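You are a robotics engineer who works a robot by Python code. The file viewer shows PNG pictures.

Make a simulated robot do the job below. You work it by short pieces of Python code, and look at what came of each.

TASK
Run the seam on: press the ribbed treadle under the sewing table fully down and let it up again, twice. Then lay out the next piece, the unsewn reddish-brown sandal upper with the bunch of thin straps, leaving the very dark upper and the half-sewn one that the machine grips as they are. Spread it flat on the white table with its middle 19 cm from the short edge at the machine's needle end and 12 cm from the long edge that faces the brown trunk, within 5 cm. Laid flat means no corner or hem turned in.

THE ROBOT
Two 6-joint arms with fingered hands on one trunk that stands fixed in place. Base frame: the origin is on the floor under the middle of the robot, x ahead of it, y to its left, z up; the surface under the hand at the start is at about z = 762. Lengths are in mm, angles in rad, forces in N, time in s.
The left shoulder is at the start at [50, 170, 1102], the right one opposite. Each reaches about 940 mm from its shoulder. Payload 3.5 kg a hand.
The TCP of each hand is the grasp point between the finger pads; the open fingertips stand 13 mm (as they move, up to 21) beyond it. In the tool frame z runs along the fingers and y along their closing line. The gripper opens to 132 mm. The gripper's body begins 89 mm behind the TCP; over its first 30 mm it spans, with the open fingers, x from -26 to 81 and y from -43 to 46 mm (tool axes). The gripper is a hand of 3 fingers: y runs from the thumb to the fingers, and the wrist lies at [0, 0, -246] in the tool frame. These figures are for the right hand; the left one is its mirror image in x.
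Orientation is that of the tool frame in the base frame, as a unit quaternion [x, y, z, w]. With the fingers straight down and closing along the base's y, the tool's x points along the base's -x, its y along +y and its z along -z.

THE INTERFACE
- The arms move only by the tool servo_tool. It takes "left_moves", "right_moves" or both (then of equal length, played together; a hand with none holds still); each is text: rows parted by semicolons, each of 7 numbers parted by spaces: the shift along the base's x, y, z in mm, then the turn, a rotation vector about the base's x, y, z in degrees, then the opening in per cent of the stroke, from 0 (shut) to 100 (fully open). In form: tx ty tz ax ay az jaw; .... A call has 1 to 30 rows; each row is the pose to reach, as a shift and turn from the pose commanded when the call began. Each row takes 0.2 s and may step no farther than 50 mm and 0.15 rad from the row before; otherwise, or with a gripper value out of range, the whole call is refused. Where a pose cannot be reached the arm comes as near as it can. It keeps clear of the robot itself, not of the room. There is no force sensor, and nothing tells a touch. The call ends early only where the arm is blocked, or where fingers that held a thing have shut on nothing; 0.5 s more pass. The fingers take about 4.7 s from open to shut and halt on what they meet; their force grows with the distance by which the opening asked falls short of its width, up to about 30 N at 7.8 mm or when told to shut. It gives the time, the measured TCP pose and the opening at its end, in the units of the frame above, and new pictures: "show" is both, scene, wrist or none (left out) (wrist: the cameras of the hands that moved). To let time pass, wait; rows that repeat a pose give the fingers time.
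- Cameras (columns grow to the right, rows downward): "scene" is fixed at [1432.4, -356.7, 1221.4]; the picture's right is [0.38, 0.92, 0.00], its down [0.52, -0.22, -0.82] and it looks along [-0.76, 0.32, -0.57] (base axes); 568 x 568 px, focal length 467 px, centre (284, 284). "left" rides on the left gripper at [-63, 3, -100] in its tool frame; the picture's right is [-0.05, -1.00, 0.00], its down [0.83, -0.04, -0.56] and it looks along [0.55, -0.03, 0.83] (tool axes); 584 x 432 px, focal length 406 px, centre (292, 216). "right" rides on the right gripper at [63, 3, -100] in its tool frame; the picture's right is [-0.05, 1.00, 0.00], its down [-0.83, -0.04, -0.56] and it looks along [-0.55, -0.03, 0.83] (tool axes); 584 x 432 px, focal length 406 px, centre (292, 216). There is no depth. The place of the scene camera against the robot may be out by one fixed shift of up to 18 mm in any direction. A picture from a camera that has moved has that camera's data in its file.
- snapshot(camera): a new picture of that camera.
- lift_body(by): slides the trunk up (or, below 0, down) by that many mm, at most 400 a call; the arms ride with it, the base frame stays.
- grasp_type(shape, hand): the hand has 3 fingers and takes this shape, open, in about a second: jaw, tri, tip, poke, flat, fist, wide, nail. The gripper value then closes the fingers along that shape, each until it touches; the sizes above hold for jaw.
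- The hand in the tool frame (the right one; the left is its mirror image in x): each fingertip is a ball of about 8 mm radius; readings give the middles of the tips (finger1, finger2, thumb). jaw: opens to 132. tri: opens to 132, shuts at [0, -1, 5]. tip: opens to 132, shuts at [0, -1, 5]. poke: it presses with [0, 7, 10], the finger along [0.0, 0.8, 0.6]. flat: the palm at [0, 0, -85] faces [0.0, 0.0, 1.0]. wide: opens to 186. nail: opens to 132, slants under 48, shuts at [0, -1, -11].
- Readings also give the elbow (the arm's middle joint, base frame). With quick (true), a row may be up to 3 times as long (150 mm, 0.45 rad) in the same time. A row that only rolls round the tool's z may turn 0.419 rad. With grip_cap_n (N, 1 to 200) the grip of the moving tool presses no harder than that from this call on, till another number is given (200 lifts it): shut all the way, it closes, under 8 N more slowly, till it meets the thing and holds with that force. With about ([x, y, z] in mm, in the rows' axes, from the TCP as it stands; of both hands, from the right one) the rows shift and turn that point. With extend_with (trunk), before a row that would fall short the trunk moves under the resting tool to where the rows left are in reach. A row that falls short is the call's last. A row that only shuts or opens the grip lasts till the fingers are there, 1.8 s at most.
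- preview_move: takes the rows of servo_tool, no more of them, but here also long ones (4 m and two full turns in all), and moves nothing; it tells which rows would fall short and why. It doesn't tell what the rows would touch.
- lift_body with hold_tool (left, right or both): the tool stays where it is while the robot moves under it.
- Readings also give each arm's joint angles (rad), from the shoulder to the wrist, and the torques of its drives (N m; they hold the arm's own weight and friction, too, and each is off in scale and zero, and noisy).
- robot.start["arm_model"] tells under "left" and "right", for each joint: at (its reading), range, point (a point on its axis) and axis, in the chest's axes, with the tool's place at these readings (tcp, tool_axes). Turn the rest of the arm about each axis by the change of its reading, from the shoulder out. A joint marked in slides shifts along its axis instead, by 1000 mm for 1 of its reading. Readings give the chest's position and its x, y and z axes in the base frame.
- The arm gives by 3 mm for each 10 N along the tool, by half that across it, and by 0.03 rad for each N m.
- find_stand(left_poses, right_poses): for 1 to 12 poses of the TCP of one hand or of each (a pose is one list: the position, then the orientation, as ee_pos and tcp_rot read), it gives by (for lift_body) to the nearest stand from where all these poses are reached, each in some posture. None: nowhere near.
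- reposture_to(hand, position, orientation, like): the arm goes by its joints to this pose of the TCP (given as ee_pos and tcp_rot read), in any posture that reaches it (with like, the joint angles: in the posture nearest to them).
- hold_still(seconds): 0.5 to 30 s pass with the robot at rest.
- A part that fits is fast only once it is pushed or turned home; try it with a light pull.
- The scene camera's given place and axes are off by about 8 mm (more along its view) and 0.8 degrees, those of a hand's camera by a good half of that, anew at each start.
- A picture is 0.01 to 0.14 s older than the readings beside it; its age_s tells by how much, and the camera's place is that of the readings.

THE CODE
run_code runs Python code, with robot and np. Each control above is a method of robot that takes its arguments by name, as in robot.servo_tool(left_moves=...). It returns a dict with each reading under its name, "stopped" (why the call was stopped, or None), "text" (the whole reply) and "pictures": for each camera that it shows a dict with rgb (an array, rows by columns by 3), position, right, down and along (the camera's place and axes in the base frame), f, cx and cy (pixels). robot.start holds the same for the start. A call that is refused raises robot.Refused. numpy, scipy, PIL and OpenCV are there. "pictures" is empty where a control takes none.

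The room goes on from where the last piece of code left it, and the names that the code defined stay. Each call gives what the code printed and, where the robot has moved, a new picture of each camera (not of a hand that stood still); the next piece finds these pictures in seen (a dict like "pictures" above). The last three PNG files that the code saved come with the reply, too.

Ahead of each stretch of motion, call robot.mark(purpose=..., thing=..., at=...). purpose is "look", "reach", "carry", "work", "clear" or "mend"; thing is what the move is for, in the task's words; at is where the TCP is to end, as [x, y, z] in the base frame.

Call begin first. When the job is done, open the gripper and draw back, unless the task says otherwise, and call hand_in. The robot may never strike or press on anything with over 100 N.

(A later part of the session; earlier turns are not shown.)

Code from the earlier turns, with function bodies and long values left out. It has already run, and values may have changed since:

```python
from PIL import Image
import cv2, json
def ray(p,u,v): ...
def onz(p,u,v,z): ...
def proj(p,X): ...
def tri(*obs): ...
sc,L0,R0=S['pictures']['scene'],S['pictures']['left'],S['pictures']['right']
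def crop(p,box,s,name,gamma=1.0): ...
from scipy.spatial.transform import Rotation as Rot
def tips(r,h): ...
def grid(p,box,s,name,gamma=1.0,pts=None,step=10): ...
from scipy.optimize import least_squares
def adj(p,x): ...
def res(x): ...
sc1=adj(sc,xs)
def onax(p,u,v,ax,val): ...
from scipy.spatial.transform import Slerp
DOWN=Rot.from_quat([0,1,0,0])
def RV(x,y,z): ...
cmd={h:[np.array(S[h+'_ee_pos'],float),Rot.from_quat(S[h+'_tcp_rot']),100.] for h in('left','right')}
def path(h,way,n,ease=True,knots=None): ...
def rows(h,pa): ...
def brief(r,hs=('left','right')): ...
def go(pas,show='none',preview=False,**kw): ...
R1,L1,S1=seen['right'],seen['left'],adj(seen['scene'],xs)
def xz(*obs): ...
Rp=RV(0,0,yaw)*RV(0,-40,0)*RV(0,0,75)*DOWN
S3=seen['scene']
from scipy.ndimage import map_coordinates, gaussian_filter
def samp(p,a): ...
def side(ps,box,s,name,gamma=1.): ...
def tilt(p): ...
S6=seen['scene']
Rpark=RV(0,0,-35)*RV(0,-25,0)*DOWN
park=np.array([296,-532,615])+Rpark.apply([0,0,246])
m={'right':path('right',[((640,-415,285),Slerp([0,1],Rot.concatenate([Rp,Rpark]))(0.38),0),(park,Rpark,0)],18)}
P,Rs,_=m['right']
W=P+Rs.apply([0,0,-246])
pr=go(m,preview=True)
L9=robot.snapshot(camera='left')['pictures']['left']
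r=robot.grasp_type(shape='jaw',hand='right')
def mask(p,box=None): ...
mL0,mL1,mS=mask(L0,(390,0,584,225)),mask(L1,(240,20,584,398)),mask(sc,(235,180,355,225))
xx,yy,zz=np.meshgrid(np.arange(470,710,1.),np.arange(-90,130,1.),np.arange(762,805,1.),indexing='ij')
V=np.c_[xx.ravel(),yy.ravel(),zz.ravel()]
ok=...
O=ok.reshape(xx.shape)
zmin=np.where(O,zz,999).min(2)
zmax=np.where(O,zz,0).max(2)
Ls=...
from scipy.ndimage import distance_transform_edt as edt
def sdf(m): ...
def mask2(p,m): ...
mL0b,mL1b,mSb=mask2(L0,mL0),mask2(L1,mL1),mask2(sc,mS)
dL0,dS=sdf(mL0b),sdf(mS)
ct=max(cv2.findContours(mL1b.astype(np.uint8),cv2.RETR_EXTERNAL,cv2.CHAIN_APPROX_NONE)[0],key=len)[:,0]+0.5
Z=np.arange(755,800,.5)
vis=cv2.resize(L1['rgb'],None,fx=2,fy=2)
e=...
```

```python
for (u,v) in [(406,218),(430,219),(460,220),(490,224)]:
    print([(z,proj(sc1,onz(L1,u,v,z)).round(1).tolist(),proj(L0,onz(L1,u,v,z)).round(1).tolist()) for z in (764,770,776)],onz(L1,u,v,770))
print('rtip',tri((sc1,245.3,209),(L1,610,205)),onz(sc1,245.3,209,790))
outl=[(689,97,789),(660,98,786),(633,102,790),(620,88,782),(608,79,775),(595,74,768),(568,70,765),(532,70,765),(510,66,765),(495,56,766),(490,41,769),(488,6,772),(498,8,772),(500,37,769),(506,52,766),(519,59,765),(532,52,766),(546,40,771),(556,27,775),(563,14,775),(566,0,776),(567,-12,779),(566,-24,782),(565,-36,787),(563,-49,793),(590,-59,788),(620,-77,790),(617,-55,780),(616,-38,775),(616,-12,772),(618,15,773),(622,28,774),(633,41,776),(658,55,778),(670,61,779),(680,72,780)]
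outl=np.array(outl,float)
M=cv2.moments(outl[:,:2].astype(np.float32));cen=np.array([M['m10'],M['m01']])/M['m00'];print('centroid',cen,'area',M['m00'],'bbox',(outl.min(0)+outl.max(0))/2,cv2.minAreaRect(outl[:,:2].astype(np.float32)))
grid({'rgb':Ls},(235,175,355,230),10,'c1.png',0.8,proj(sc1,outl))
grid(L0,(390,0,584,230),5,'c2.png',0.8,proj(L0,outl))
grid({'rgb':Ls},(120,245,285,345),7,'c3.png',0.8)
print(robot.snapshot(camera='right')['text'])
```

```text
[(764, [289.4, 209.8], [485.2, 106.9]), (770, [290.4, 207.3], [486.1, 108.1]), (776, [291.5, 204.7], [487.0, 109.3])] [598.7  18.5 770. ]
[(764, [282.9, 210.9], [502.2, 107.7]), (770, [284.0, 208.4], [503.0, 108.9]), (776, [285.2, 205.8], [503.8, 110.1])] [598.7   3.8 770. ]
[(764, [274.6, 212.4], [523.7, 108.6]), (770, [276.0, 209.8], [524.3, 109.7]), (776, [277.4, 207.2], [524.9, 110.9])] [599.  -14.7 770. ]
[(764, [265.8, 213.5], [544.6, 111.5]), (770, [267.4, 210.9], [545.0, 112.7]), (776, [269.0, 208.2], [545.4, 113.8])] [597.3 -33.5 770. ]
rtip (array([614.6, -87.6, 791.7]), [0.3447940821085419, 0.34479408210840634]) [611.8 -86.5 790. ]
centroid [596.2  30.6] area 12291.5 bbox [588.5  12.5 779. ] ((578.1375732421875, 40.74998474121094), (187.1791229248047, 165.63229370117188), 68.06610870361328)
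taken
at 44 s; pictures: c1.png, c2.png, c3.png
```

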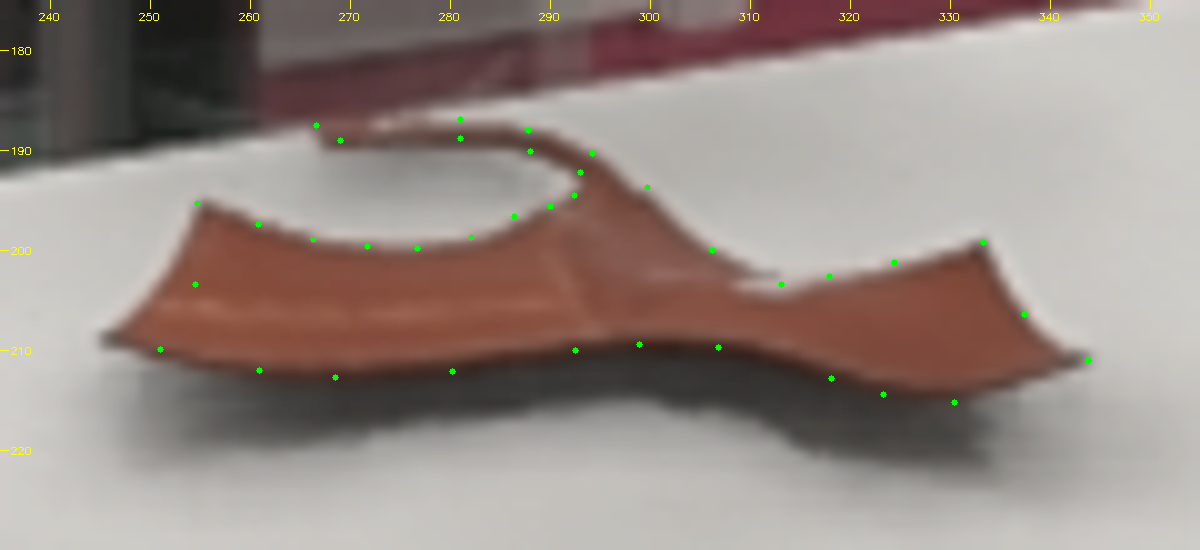

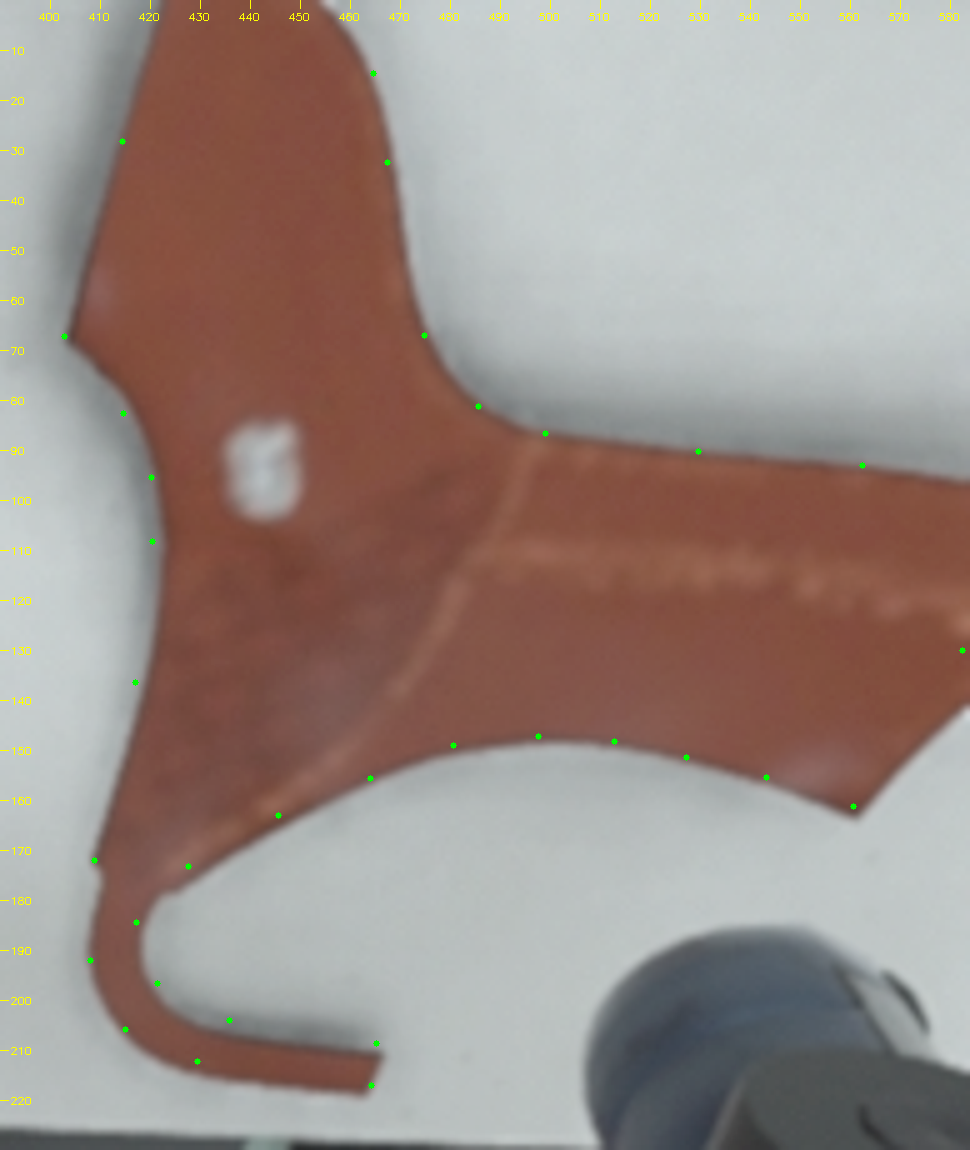

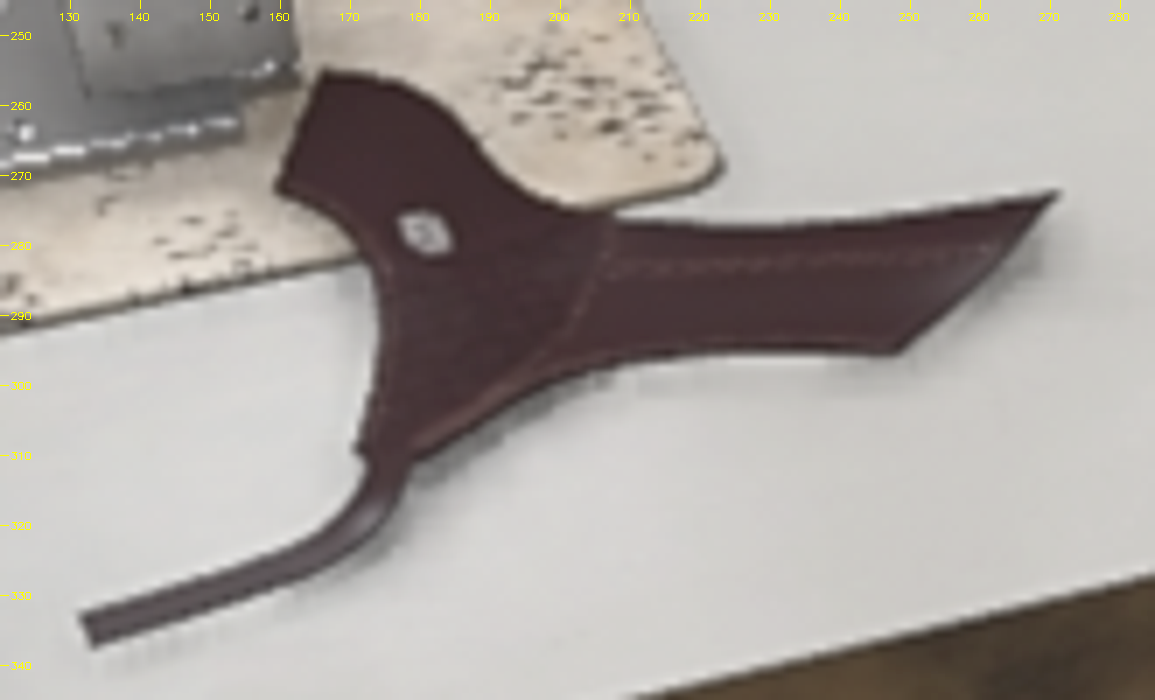

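```python
cmd['left'][0]=np.array([620.2,89.3,892.6])
Rg=RV(0,0,-90)*DOWN
pre=np.array([591,-27,828.])
m={'left':path('left',[(pre,Rg,60)],16)}
pr=go(m,preview=True)
print('half-sewn wing tip',onz(sc1,212.5,155,925),onz(sc1,212.5,155,945))
if 'every row is in reach' in pr['text']:
    robot.mark(purpose='reach',thing='unsewn reddish-brown sandal upper',at=pre.tolist())
    r10=go(m,show='both');print(r10['left_fingertips'],tips(r10,'left'));print(r10['right_width'],r10['right_fingertips'])
```

```text
left max step 11.4 0.135
every row is in reach
left fingertips at the last pose, as now bent (base frame): [[664.0, -36.0, 824.0], [664.0, -12.0, 824.0], [515.0, -24.0, 825.0]]
half-sewn wing tip [ 656.7 -156.4  925. ] [ 711.6 -169.9  945. ]
t 50.4 stopped: None chest [0.8, -0.4, 1046.6]
left [590.6, -24.3, 829.2] [0.707, 0.707, -0.001, 0.0] w 79.0 cmd [591. -27. 828.] 
  q [-0.344, 1.621, 0.0, 0.155, 0.002, -1.62, 0.347] tau [1.04, 17.66, 0.94, 1.03, -0.06, 0.16, -0.06]
[[-11.5, 47.5, 5.2], [12.0, 48.2, 5.0], [-0.3, -49.2, 4.3]] [[638.1 -35.8 823.9]
 [638.8 -12.3 824.1]
 [541.4 -24.6 825. ]]
54.1 [[11.0, -48.5, -73.1], [-12.3, -48.7, -73.1], [0.1, -51.3, 5.8]]
at 51 s; pictures: scene, left
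```

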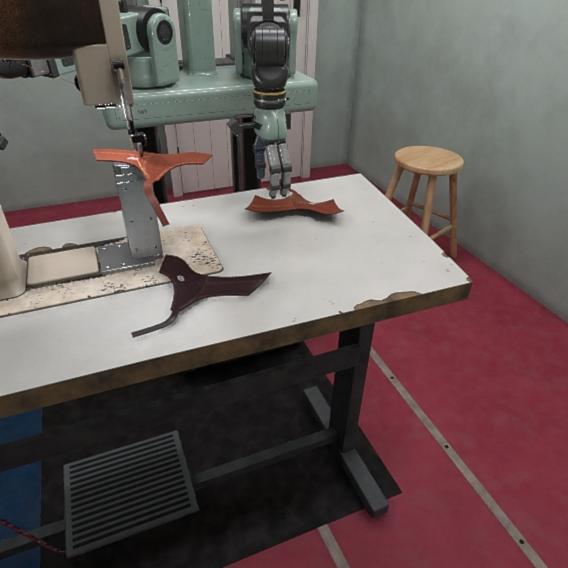

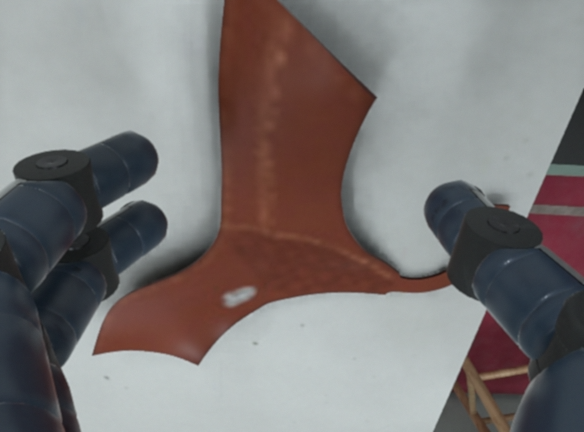

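```python
L10=r10['pictures']['left']
grid(L10,(60,0,560,400),2.5,'c1.png',0.8,proj(L10,outl),step=20)
for n,a,b in [('speck',(242,200),(255.5,343.5)),('speck2',(269,246),(303,325)),('speck3',(177,25),(106.5,378)),('tip',(284.5,46.5),(92.5,354.5)),('pt',(269,154),(198.5,365))]: print(n,tri((L1,*a),(L10,*b)))
print(tri((L0,562,162.5),(L10,376.5,97.5)),tri((sc1,255.3,195.2),(L10,376.5,97.5)))
```

```text
speck (array([604.8, 118.5, 763.9]), [0.5081553333402272, 0.5081553333401188])
speck2 (array([576.4, 100.9, 763. ]), [0.37443049337407214, 0.37443049337409134])
speck3 (array([703.9, 158.4, 764.5]), [0.8674577931250516, 0.8674577931248963])
tip (array([688.7,  96.3, 792.7]), [0.7679206999394513, 0.7679206999394329])
pt (array([633.6, 102.2, 792.6]), [0.48200434656154095, 0.4820043465618802])
(array([563.1, -48.7, 795.5]), [0.04107425752672473, 0.041074257526873784]) (array([562.7, -47.8, 793.1]), [0.1392493023331544, 0.13924930233318783])
at 51 s; pictures: c1.png
```

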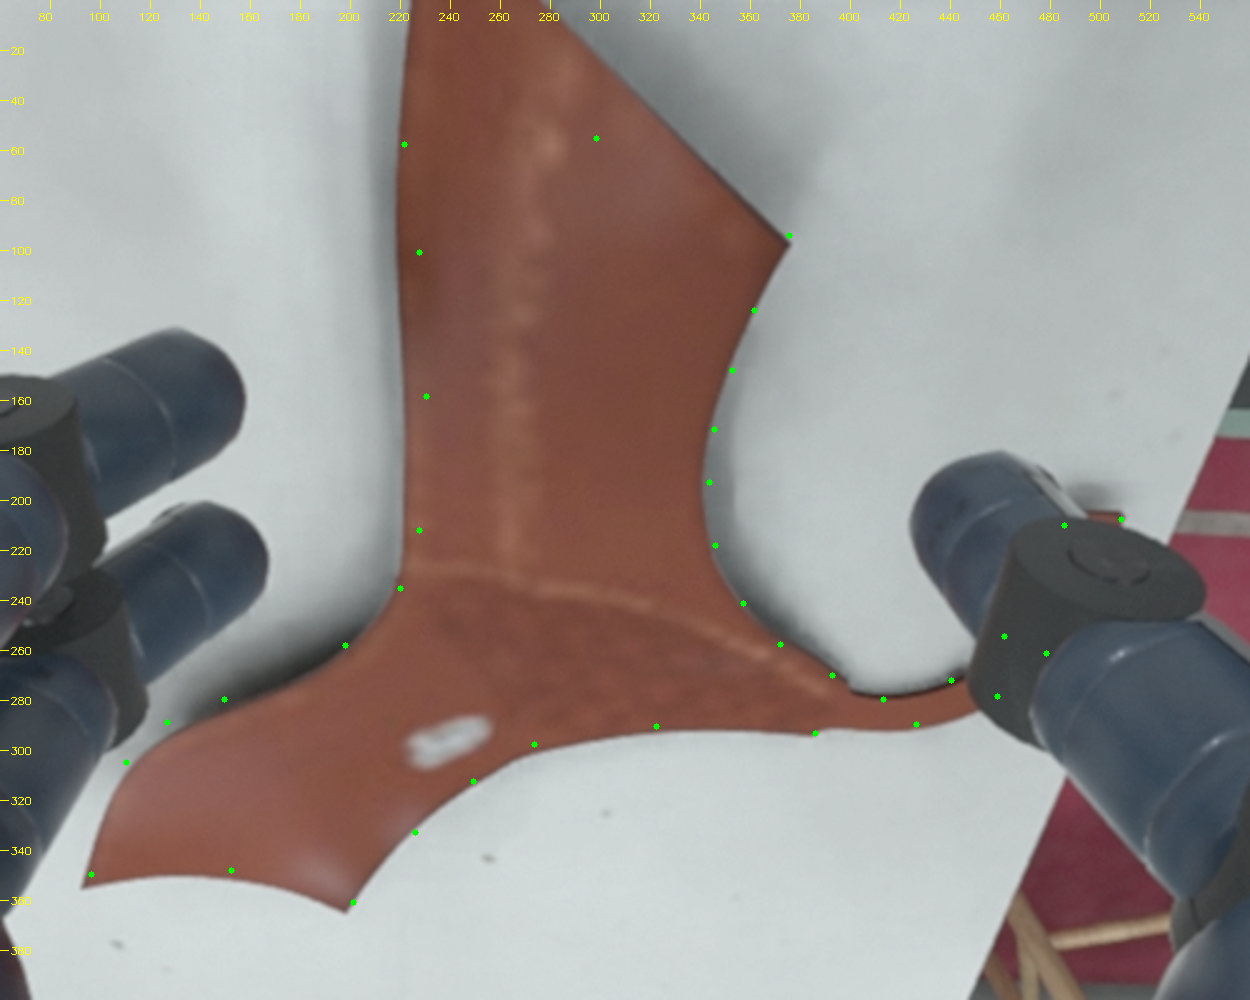

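```python
cmd['left'][0]=np.array([590.7,-24.7,828.7])
g=np.array([593.5,-21,777.])
robot.mark(purpose='reach',thing='unsewn reddish-brown sandal upper',at=g.tolist())
P,Rs,J=path('left',[(g,Rg,52)],6)
Jc=[47,42,37,33,30]
pa=(np.vstack([P,[g]*len(Jc)]),Rot.concatenate([Rs]+[Rg]*len(Jc)),np.r_[J,Jc])
r11=go({'left':pa},show='both',grip_cap_n=5);print(r11['left_fingertips'],tips(r11,'left'))
grid(r11['pictures']['scene'],(225,150,365,240),8,'c1.png',0.8)
```

```text
t 56.3 stopped: None chest [0.7, -0.4, 1046.7]
left [592.7, -20.6, 777.1] [0.706, 0.708, -0.001, 0.001] w 36.0 cmd [593.5 -21.  777. ] 
  q [-0.335, 1.531, 0.0, 0.155, 0.003, -1.529, 0.339] tau [0.83, 17.65, 0.87, -0.74, -0.06, 0.09, -0.09]
[[-12.3, 27.0, 5.8], [12.9, 25.4, 5.3], [0.3, -24.0, 3.7]] [[619.7 -32.8 771.3]
 [618.1  -7.6 771.8]
 [568.7 -20.4 773.4]]
at 57 s; pictures: scene, left, c1.png
```

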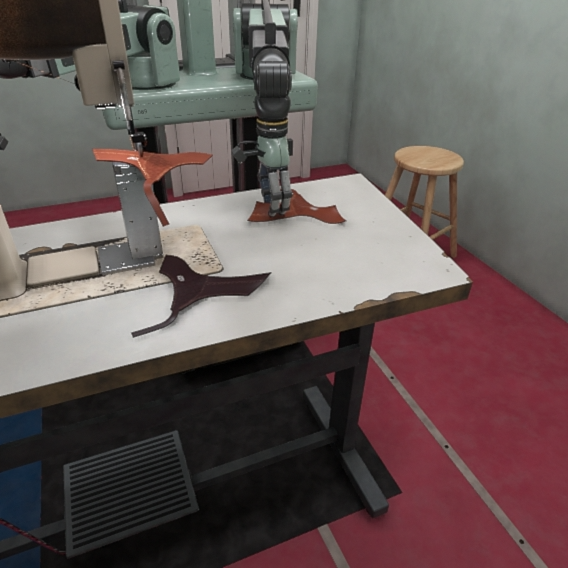

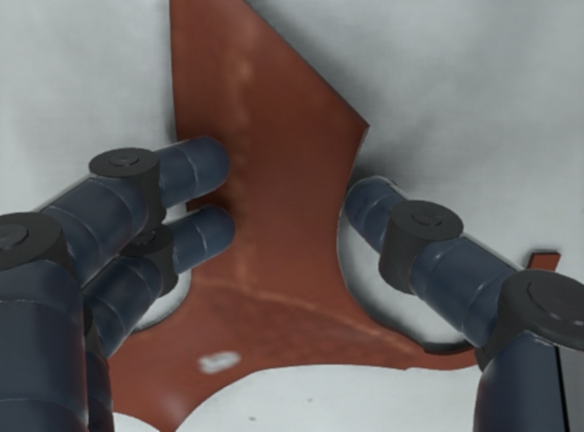

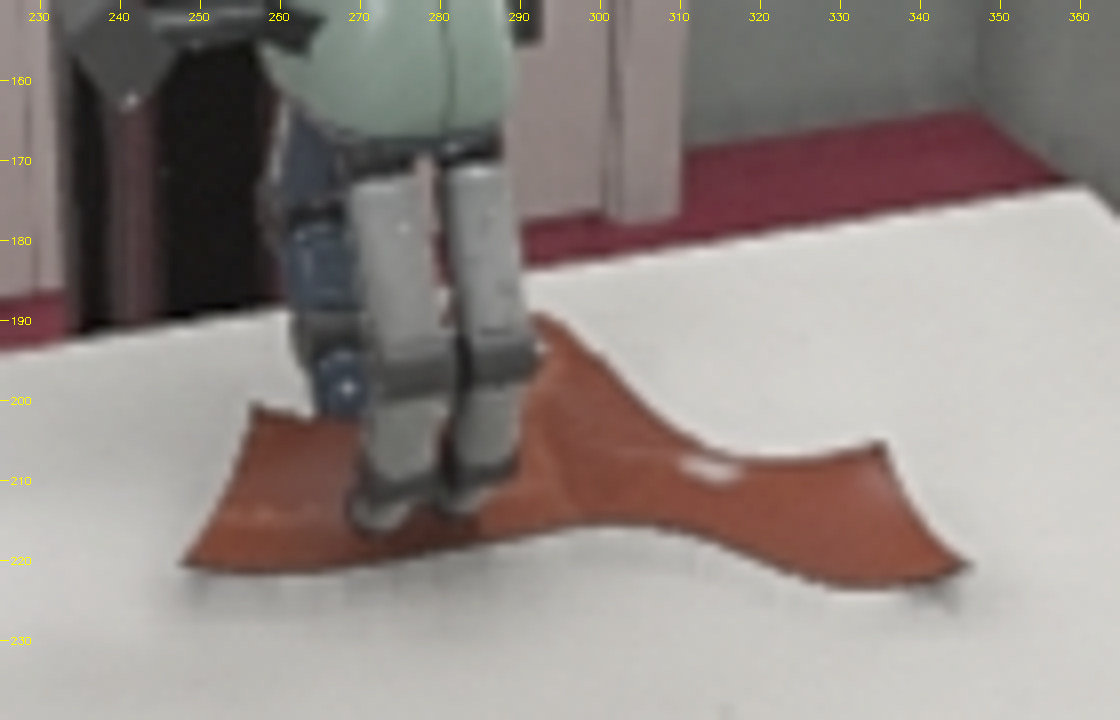

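```python
L11=r11['pictures']['left']
K=dict(rtip=(614.6,-87.6,791.7),rcor=(563,-48.3,794.3),lcor=(633.4,102.2,791.5),ltip=(688.8,96.6,791),logo=tri((L0,442.5,93.5),(L1,336,194),(L10,239.5,296.5))[0],neck=tri((L0,409,172),(L1,314,317),(L10,386,294))[0],send=tri((L0,466,211),(L1,410,376))[0],seam=tri((L0,486,111),(L1,405,218),(L10,265,231))[0])
print({k:np.round(v,1).tolist() for k,v in K.items()})
def fitpose(obs,x0=np.zeros(6)):
    c0=np.array([594,25,775.])
    def T(x,X): return c0+x[:3]+Rot.from_rotvec(x[3:]).apply(np.array(X)-c0)
    def res(x): return np.concatenate([proj(p,T(x,K[k]))-uv for k,p,uv in obs])
    o=least_squares(res,x0,x_scale=[1,1,1,.01,.01,.01])
    print('shift',o.x[:3],'rot',np.degrees(o.x[3:]),'res',o.fun.reshape(-1,2).round(1).tolist())
    return lambda X:T(o.x,X)
obs=[('rtip',sc1,(247.5,220.3)),('rcor',sc1,(256.7,200.5)),('lcor',sc1,(335.3,205.3)),('ltip',sc1,(346.5,220.7)),('logo',sc1,(313.5,208.5)),('rcor',L11,(369,125)),('logo',L11,(219,362)),('neck',L11,(408,368)),('send',L11,(531,253))]
T11=fitpose(obs)
print(tri((sc1,256.7,200.5),(L11,369,125)),tri((sc1,313.5,208.5),(L11,219,362)))
print(T11(outl).round(0).tolist())
grid(L11,(60,0,584,432),2.3,'c1.png',0.8,proj(L11,T11(outl)),step=20)
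grid(r11['pictures']['scene'],(225,150,365,240),8,'c2.png',0.8,proj(sc1,T11(outl)))
```

```text
{'rtip': [614.6, -87.6, 791.7], 'rcor': [563.0, -48.3, 794.3], 'lcor': [633.4, 102.2, 791.5], 'ltip': [688.8, 96.6, 791.0], 'logo': [612.2, 63.0, 779.5], 'neck': [532.0, 70.2, 765.5], 'send': [498.0, 8.3, 775.2], 'seam': [599.6, 21.6, 777.9]}
shift [  6.5   1.7 -11.8] rot [3.5 2.9 3.3] res [[1.2, 0.2], [-0.1, 3.1], [-0.3, -2.5], [0.1, -5.0], [0.3, -0.8], [-1.3, -4.6], [4.5, 3.4], [-2.8, -9.7], [-0.0, 10.5]]
(array([575.9, -50.1, 786.8]), [0.774545833520361, 0.7745458335203474]) (array([618.7,  63.6, 768.7]), [0.09986786971422527, 0.09986786971412281])
[[692.0, 103.0, 777.0], [663.0, 103.0, 776.0], [636.0, 105.0, 781.0], [623.0, 91.0, 773.0], [611.0, 81.0, 766.0], [598.0, 76.0, 759.0], [572.0, 71.0, 757.0], [536.0, 68.0, 759.0], [514.0, 63.0, 760.0], [500.0, 52.0, 761.0], [496.0, 37.0, 763.0], [496.0, 2.0, 764.0], [506.0, 4.0, 764.0], [506.0, 33.0, 763.0], [511.0, 49.0, 760.0], [523.0, 57.0, 759.0], [537.0, 50.0, 759.0], [552.0, 39.0, 763.0], [562.0, 26.0, 765.0], [570.0, 14.0, 764.0], [574.0, 0.0, 764.0], [576.0, -12.0, 766.0], [576.0, -24.0, 768.0], [576.0, -37.0, 773.0], [575.0, -50.0, 778.0], [602.0, -58.0, 771.0], [633.0, -74.0, 770.0], [628.0, -52.0, 762.0], [626.0, -35.0, 758.0], [624.0, -9.0, 757.0], [625.0, 18.0, 759.0], [628.0, 31.0, 761.0], [639.0, 45.0, 763.0], [663.0, 60.0, 765.0], [674.0, 67.0, 766.0], [684.0, 78.0, 767.0]]
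at 57 s; pictures: c1.png, c2.png
```

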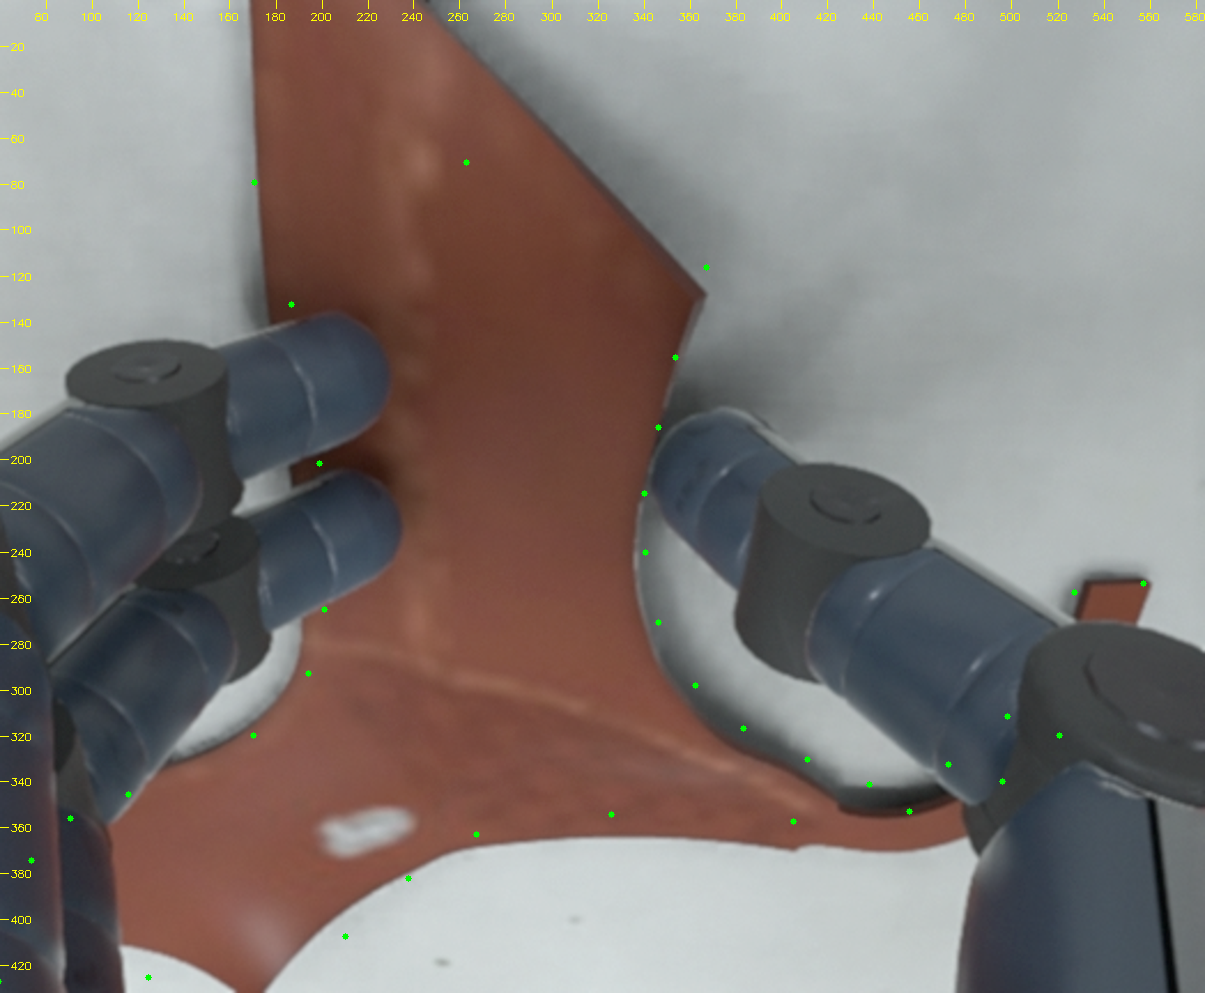

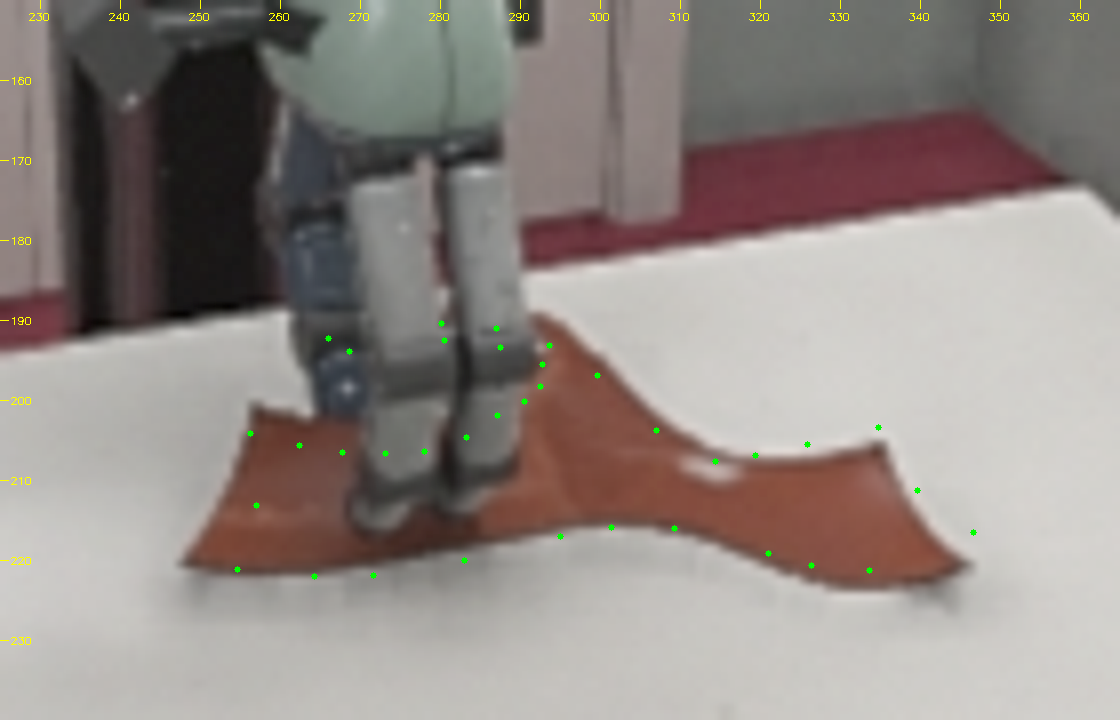

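```python
g2=g+[0,0,-2.0]
robot.mark(purpose='reach',thing='unsewn reddish-brown sandal upper',at=g2.tolist())
Jc=[27,23,19,15,11]
pa=(np.array([g2]*len(Jc)),Rot.concatenate([Rg]*len(Jc)),np.array(Jc,float))
r12=go({'left':pa},show='both',grip_cap_n=15);print(r12['left_fingertips'],tips(r12,'left'))
grid(r12['pictures']['scene'],(225,150,365,240),8,'c1.png',0.8)
```

```text
t 60.0 stopped: None chest [0.6, -0.4, 1046.7]
left [593.1, -19.7, 777.7] [0.706, 0.709, -0.001, 0.003] w 13.4 cmd [593.5 -21.  775. ] 
  q [-0.335, 1.529, 0.0, 0.155, 0.002, -1.525, 0.339] tau [0.54, 16.07, 0.84, -0.27, -0.01, 0.14, -0.14]
[[-12.2, 13.8, 2.6], [12.0, 11.1, 2.6], [-0.4, -7.0, 1.7]] [[607.  -31.9 775.2]
 [604.2  -7.7 775.1]
 [586.1 -20.1 776. ]]
at 61 s; pictures: scene, left, c1.png
```

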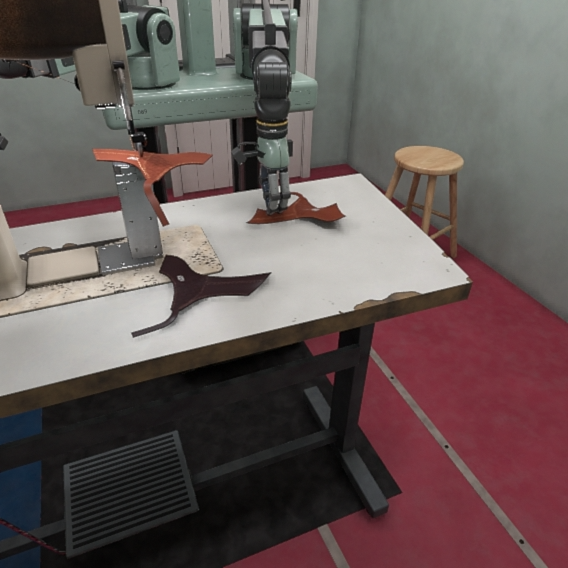

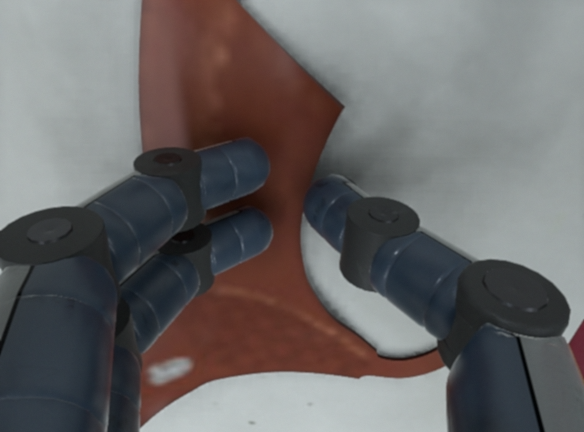

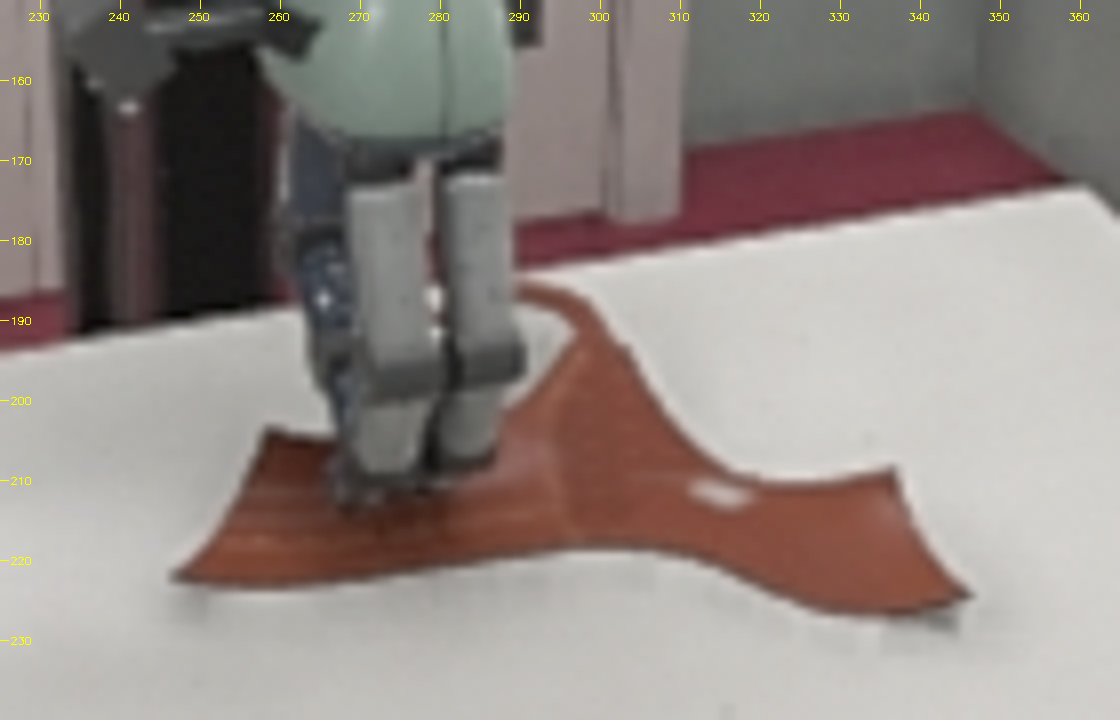

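```python
L12=seen['left'];S12=seen['scene']
L12a=r12['pictures']['left']
side([L12a,L12],(130,60,450,380),2,'c2.png',0.6)
grid(L12,(180,80,420,300),5,'c3.png',0.5,proj(L12,tips(r12,'left')))
grid(S12,(225,150,365,240),8,'c1.png',0.8)
print(tri((sc1,258.5,203.3),(L12,345,106)),tri((sc1,256.5,209),(L12,345,106)))
```

```text
(array([582. , -50. , 782.5]), [2.3949220651955416, 2.394922065195597]) (array([579.5, -49.9, 769.6]), [1.541373564555203, 1.5413735645551594])
at 61 s; pictures: c2.png, c3.png, c1.png
```

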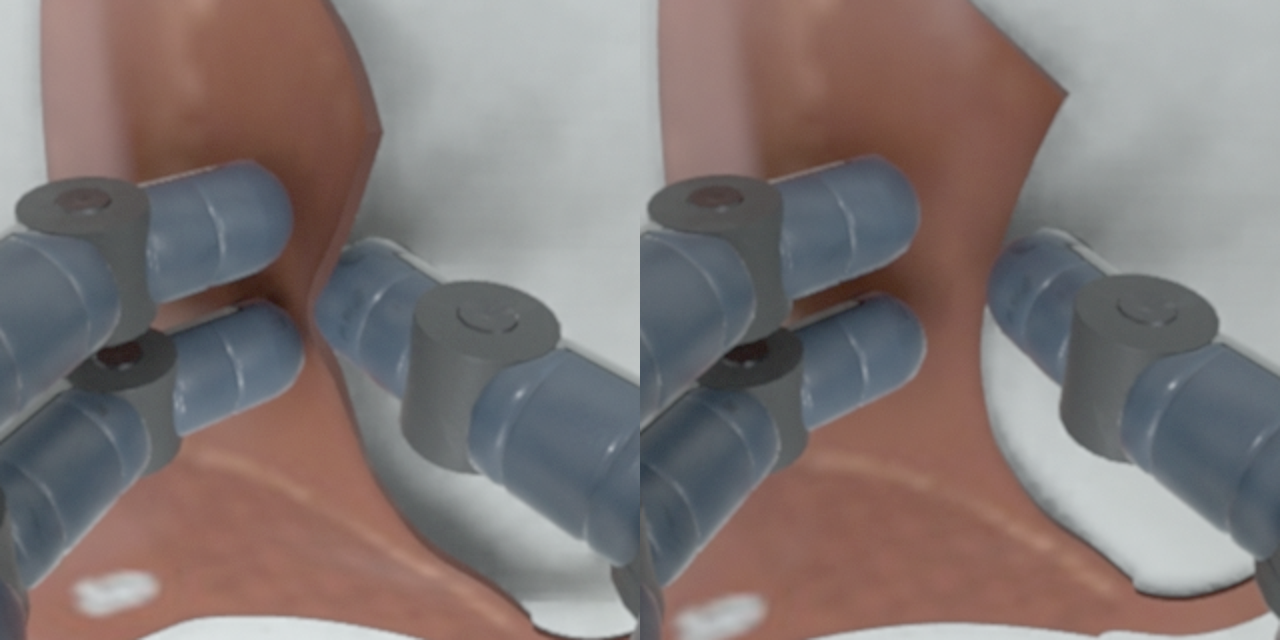

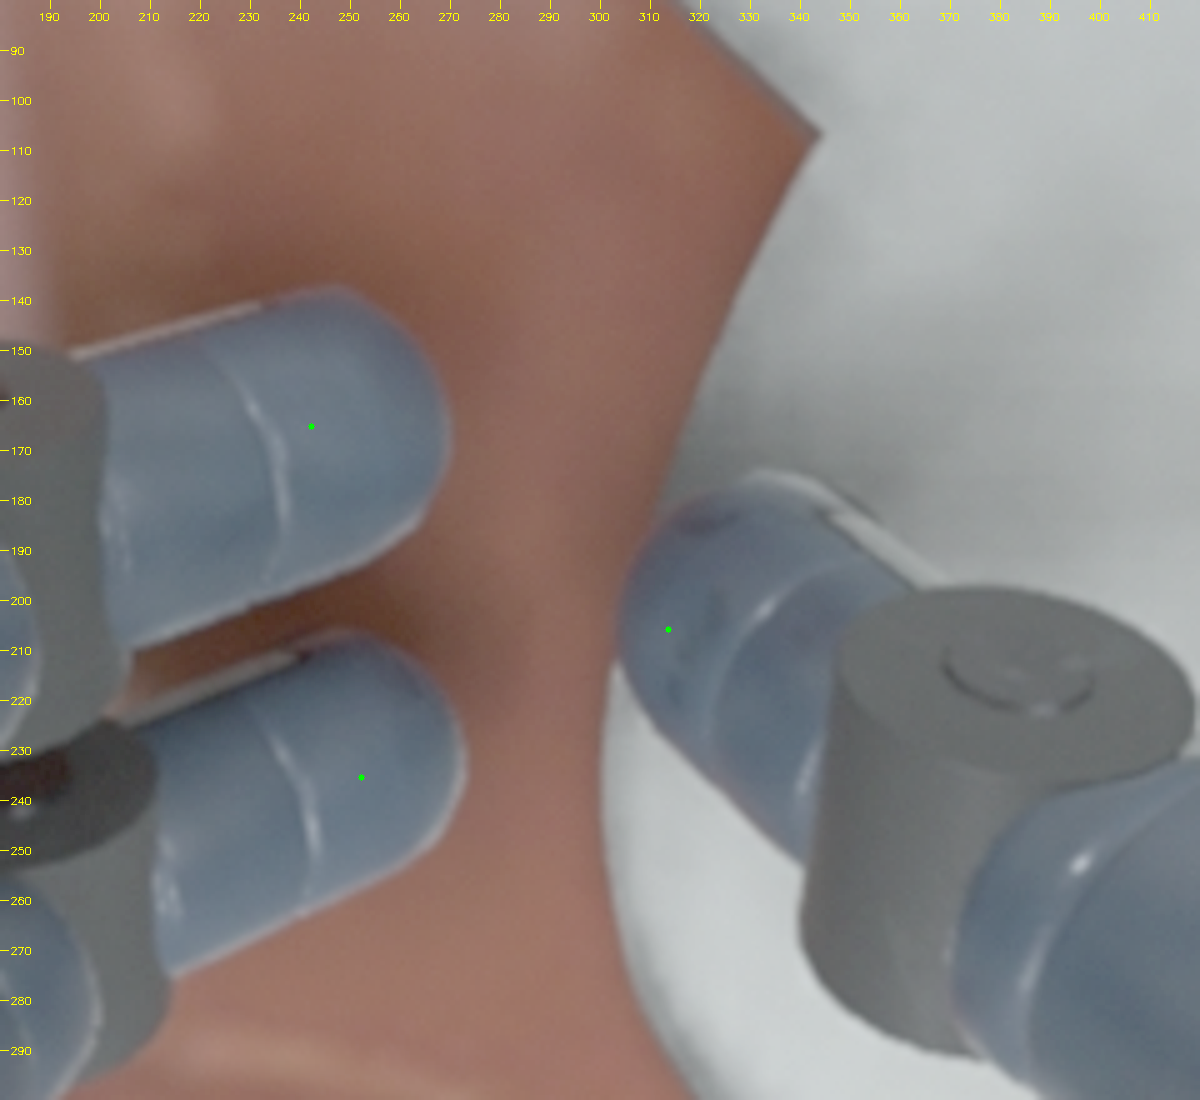

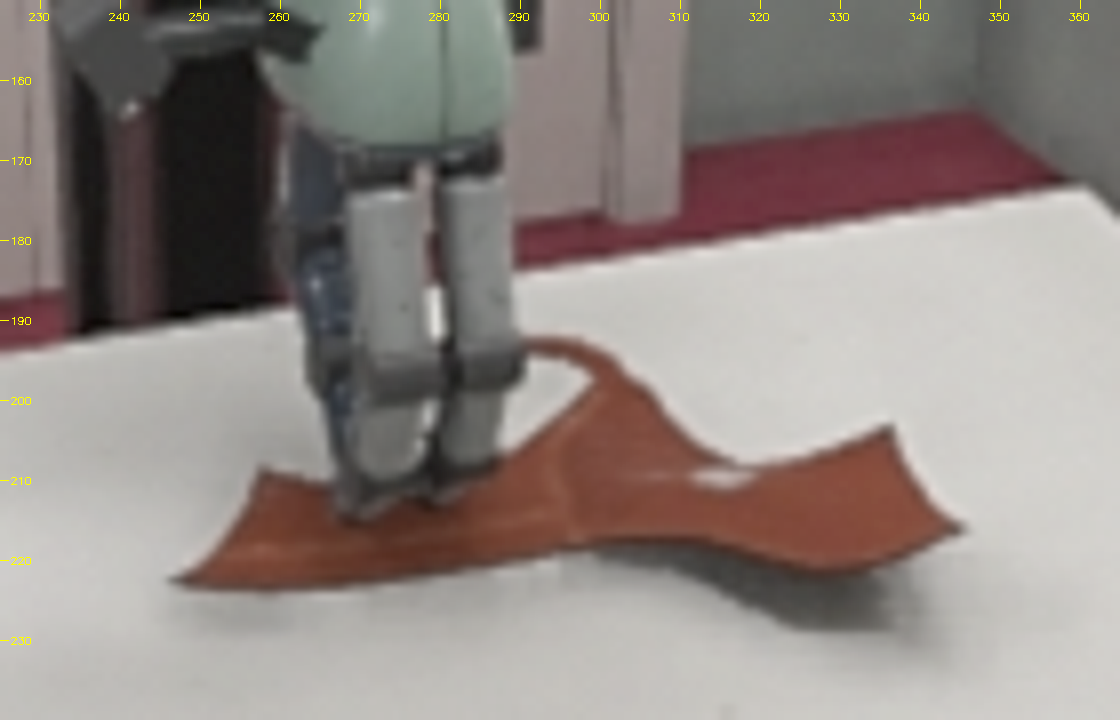

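```python
r=robot.hold_still(seconds=0.5);brief(r,['left']);print(r['left_fingertips'],tips(r,'left'))
obs=[('rtip',sc1,(246,222.5)),('rcor',sc1,(258,208.5)),('lcor',sc1,(336.3,203)),('ltip',sc1,(345.7,216)),('logo',sc1,(315.5,209.7)),('neck',sc1,(304.5,199)),('rcor',L12,(345,106)),('logo',L12,(170,371)),('neck',L12,(360,379)),('seam',L12,(210,288))]
T12=fitpose(obs)
print(tri((sc1,315.5,209.7),(L12,170,371)),tri((sc1,304.5,199),(L12,360,379)),onz(sc1,246,222.5,766),onz(sc1,345.7,216,790),onz(sc1,336.3,203,790))
print('centroid',T12([596.2,30.6,777]))
# far edge from scene and the right camera
print([onz(sc1,u,v,762) for u,v in [(471.5,281.5),(300,324),(200,348.5),(0,396.5)]],onz(R0,427,376,762))
```

```text
t 63.3 stopped: None chest [0.7, -0.4, 1046.7]
left [593.2, -19.8, 777.3] [0.706, 0.709, -0.001, 0.002] w 14.8 cmd [593.5 -21.  775. ] 
  q [-0.335, 1.529, 0.0, 0.155, 0.002, -1.527, 0.339] tau [0.61, 16.36, 0.9, -1.0, -0.04, 0.02, -0.06]
[[-12.2, 14.5, 5.1], [12.5, 14.2, 6.0], [-0.2, -15.2, 3.9]] [[607.8 -32.  772.3]
 [607.4  -7.3 771.3]
 [578.  -20.1 773.4]]
shift [21.5 -0.6 -8.4] rot [10.3  1.1 -3.7] res [[0.6, 2.7], [-0.4, -1.3], [0.2, -0.5], [-0.3, -0.2], [0.1, -1.2], [1.4, -2.0], [0.7, 1.5], [0.7, 1.1], [1.5, -0.9], [-2.9, -2.8]]
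(array([636.9,  59.7, 775.6]), [0.9142718107036573, 0.91427181070383]) (array([558. ,  71.5, 765.8]), [2.7527800607332735, 2.7527800607331465]) [623.8 -89.8 766. ] [711.3  88.9 790. ] [651.6  99.2 790. ]
centroid [618.1  29.4 769.5]
[array([954.9, 200.7, 762. ]), array([ 951.2, -115.5,  762. ]), array([ 948.8, -265.9,  762. ]), array([ 943.2, -513.8,  762. ])] [ 948.6 -237.3  762. ]
at 64 s; pictures: scene, left
```

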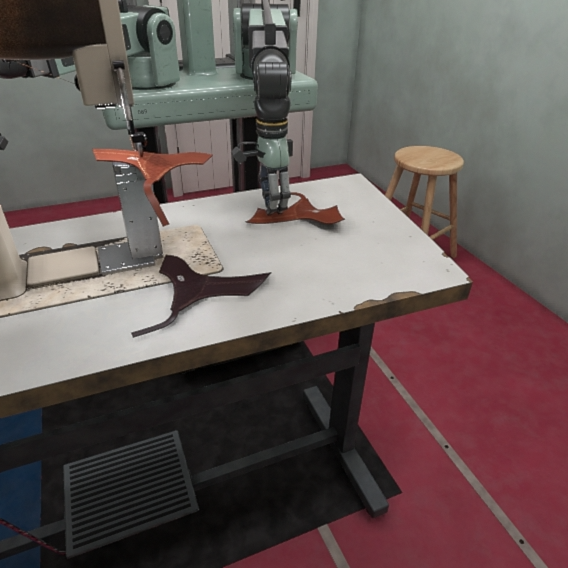

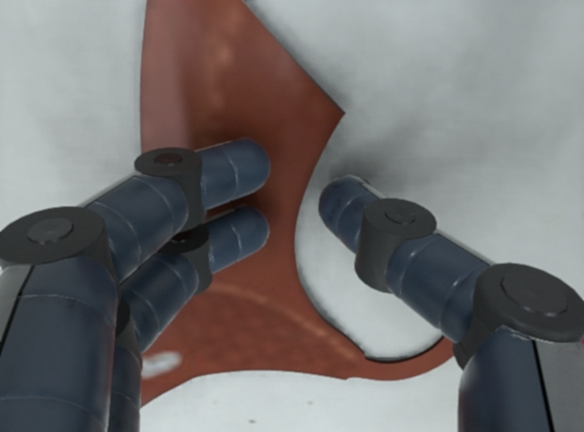

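```python
def slide_pose(s,end=np.array([787,56.]),z=773.5):
    p=np.r_[g2[:2]+(end-g2[:2])*s,z]
    t=12.5*np.clip((s-0.62)/0.38,0,1)**1.15
    return p+[0,0,1.0*t/12.5],RV(0,0,-85*min(s/0.85,1))*RV(t,0,0)*Rg
def slide(ss,jaw=11,**kw):
    q=[slide_pose(s,**kw) for s in ss];return np.array([a for a,b in q]),Rot.concatenate([b for a,b in q]),np.full(len(q),float(jaw))
full=slide(np.linspace(0.04,1,25));W=full[0]+full[1].apply([0,0,-246]);print(np.linalg.norm(W-[50,170,1045],axis=1))
pr=go({'left':full},preview=True)
pa=slide([0.01,0.035,0.07,0.11,0.15,0.19,0.23,0.26,0.28])
robot.mark(purpose='carry',thing='unsewn reddish-brown sandal upper',at=pa[0][-1].tolist())
r13=go({'left':pa},show='both');print(r13['left_fingertips'],tips(r13,'left'))
grid(r13['pictures']['scene'],(225,150,385,270),7,'c1.png',0.8)
```

```text
[582.9 589.3 595.7 602.1 608.6 615.2 621.8 628.4 635.  641.7 648.5 655.3
 662.1 668.9 675.8 681.3 684.3 686.6 688.2 689.5 690.4 691.5 692.7 693.8
 694.8]
left max step 8.5 0.074
every row is in reach
left fingertips at the last pose, as now bent (base frame): [[777.0, 41.0, 768.0], [801.0, 43.0, 773.0], [786.0, 72.0, 771.0]]
t 68.4 stopped: None chest [0.5, -0.5, 1046.7]
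left [647.5, 1.2, 776.5] [0.857, 0.515, -0.001, 0.001] w 14.0 cmd [647.7   0.6 773.5] 
  q [-0.274, 1.531, 0.0, 0.201, 0.003, -1.532, -0.215] tau [1.79, 15.97, 1.09, -0.1, -0.31, 0.1, -0.1]
[[-12.5, 16.2, 5.5], [12.5, 14.2, 6.0], [-0.2, -15.2, 3.9]] [[655.9 -17.5 771. ]
 [665.9   5.6 770.5]
 [634.    8.1 772.6]]
at 69 s; pictures: scene, right, left, c1.png
```

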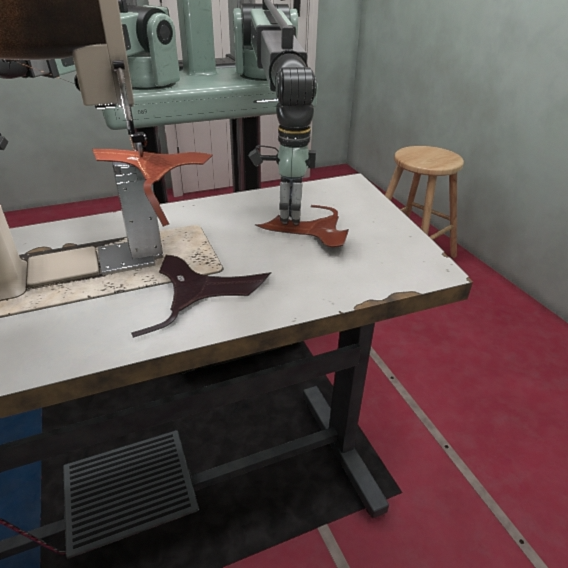

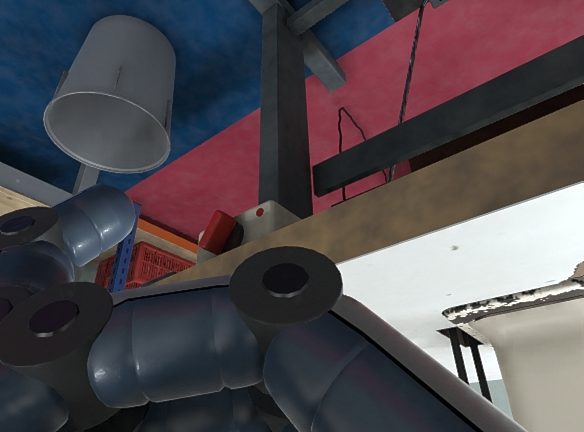

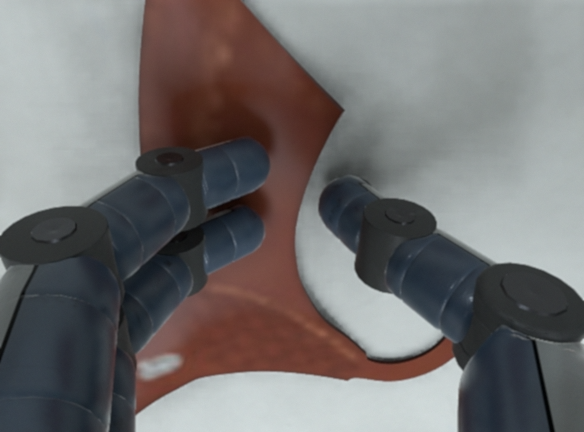

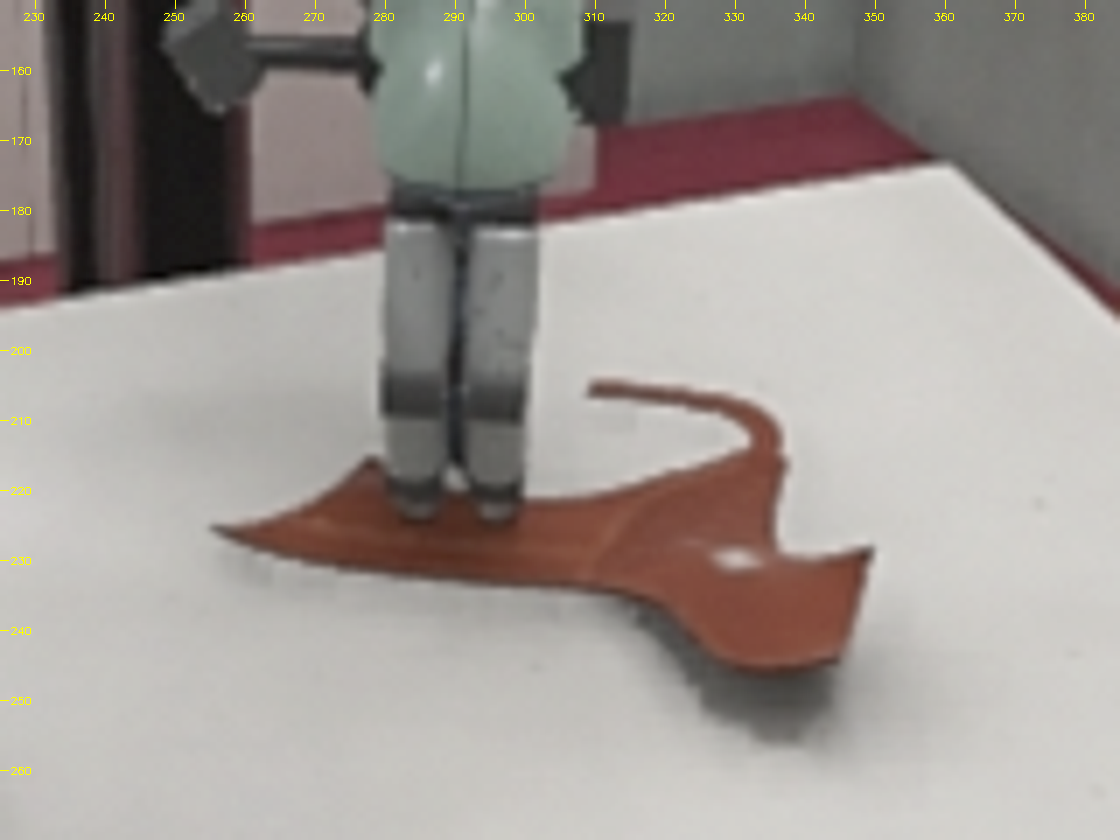

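```python
t=np.arange(1,17)/16;a=0.2;v=1/(1-a)
t=np.where(t<a,v*t*t/(2*a),np.where(t>1-a,1-v*(1-t)**2/(2*a),v*(t-a/2)))
pa=slide(0.28+0.72*t,end=np.array([786.5,59.]))
robot.mark(purpose='carry',thing='unsewn reddish-brown sandal upper',at=pa[0][-1].tolist())
r14=go({'left':pa},show='both');print(r14['left_fingertips'],tips(r14,'left'))
grid(r14['pictures']['scene'],(230,190,480,330),5,'c1.png',0.8,proj(sc1,[832,35,768]))
```

```text
t 74.0 stopped: None chest [0.4, -0.4, 1046.7]
left [784.9, 59.3, 777.7] [0.993, 0.043, 0.108, -0.003] w 14.8 cmd [786.5  59.  774.5] 
  q [-0.168, 1.529, 0.0, 0.274, -0.054, -1.321, -1.309] tau [1.09, 15.65, 0.88, 0.04, -0.35, 0.44, -0.06]
[[-11.8, 13.8, 4.8], [12.2, 15.6, 5.1], [-0.2, -15.2, 3.9]] [[775.6  44.6 770.5]
 [799.2  44.9 775.4]
 [784.2  74.5 773.8]]
at 75 s; pictures: scene, left, c1.png
```

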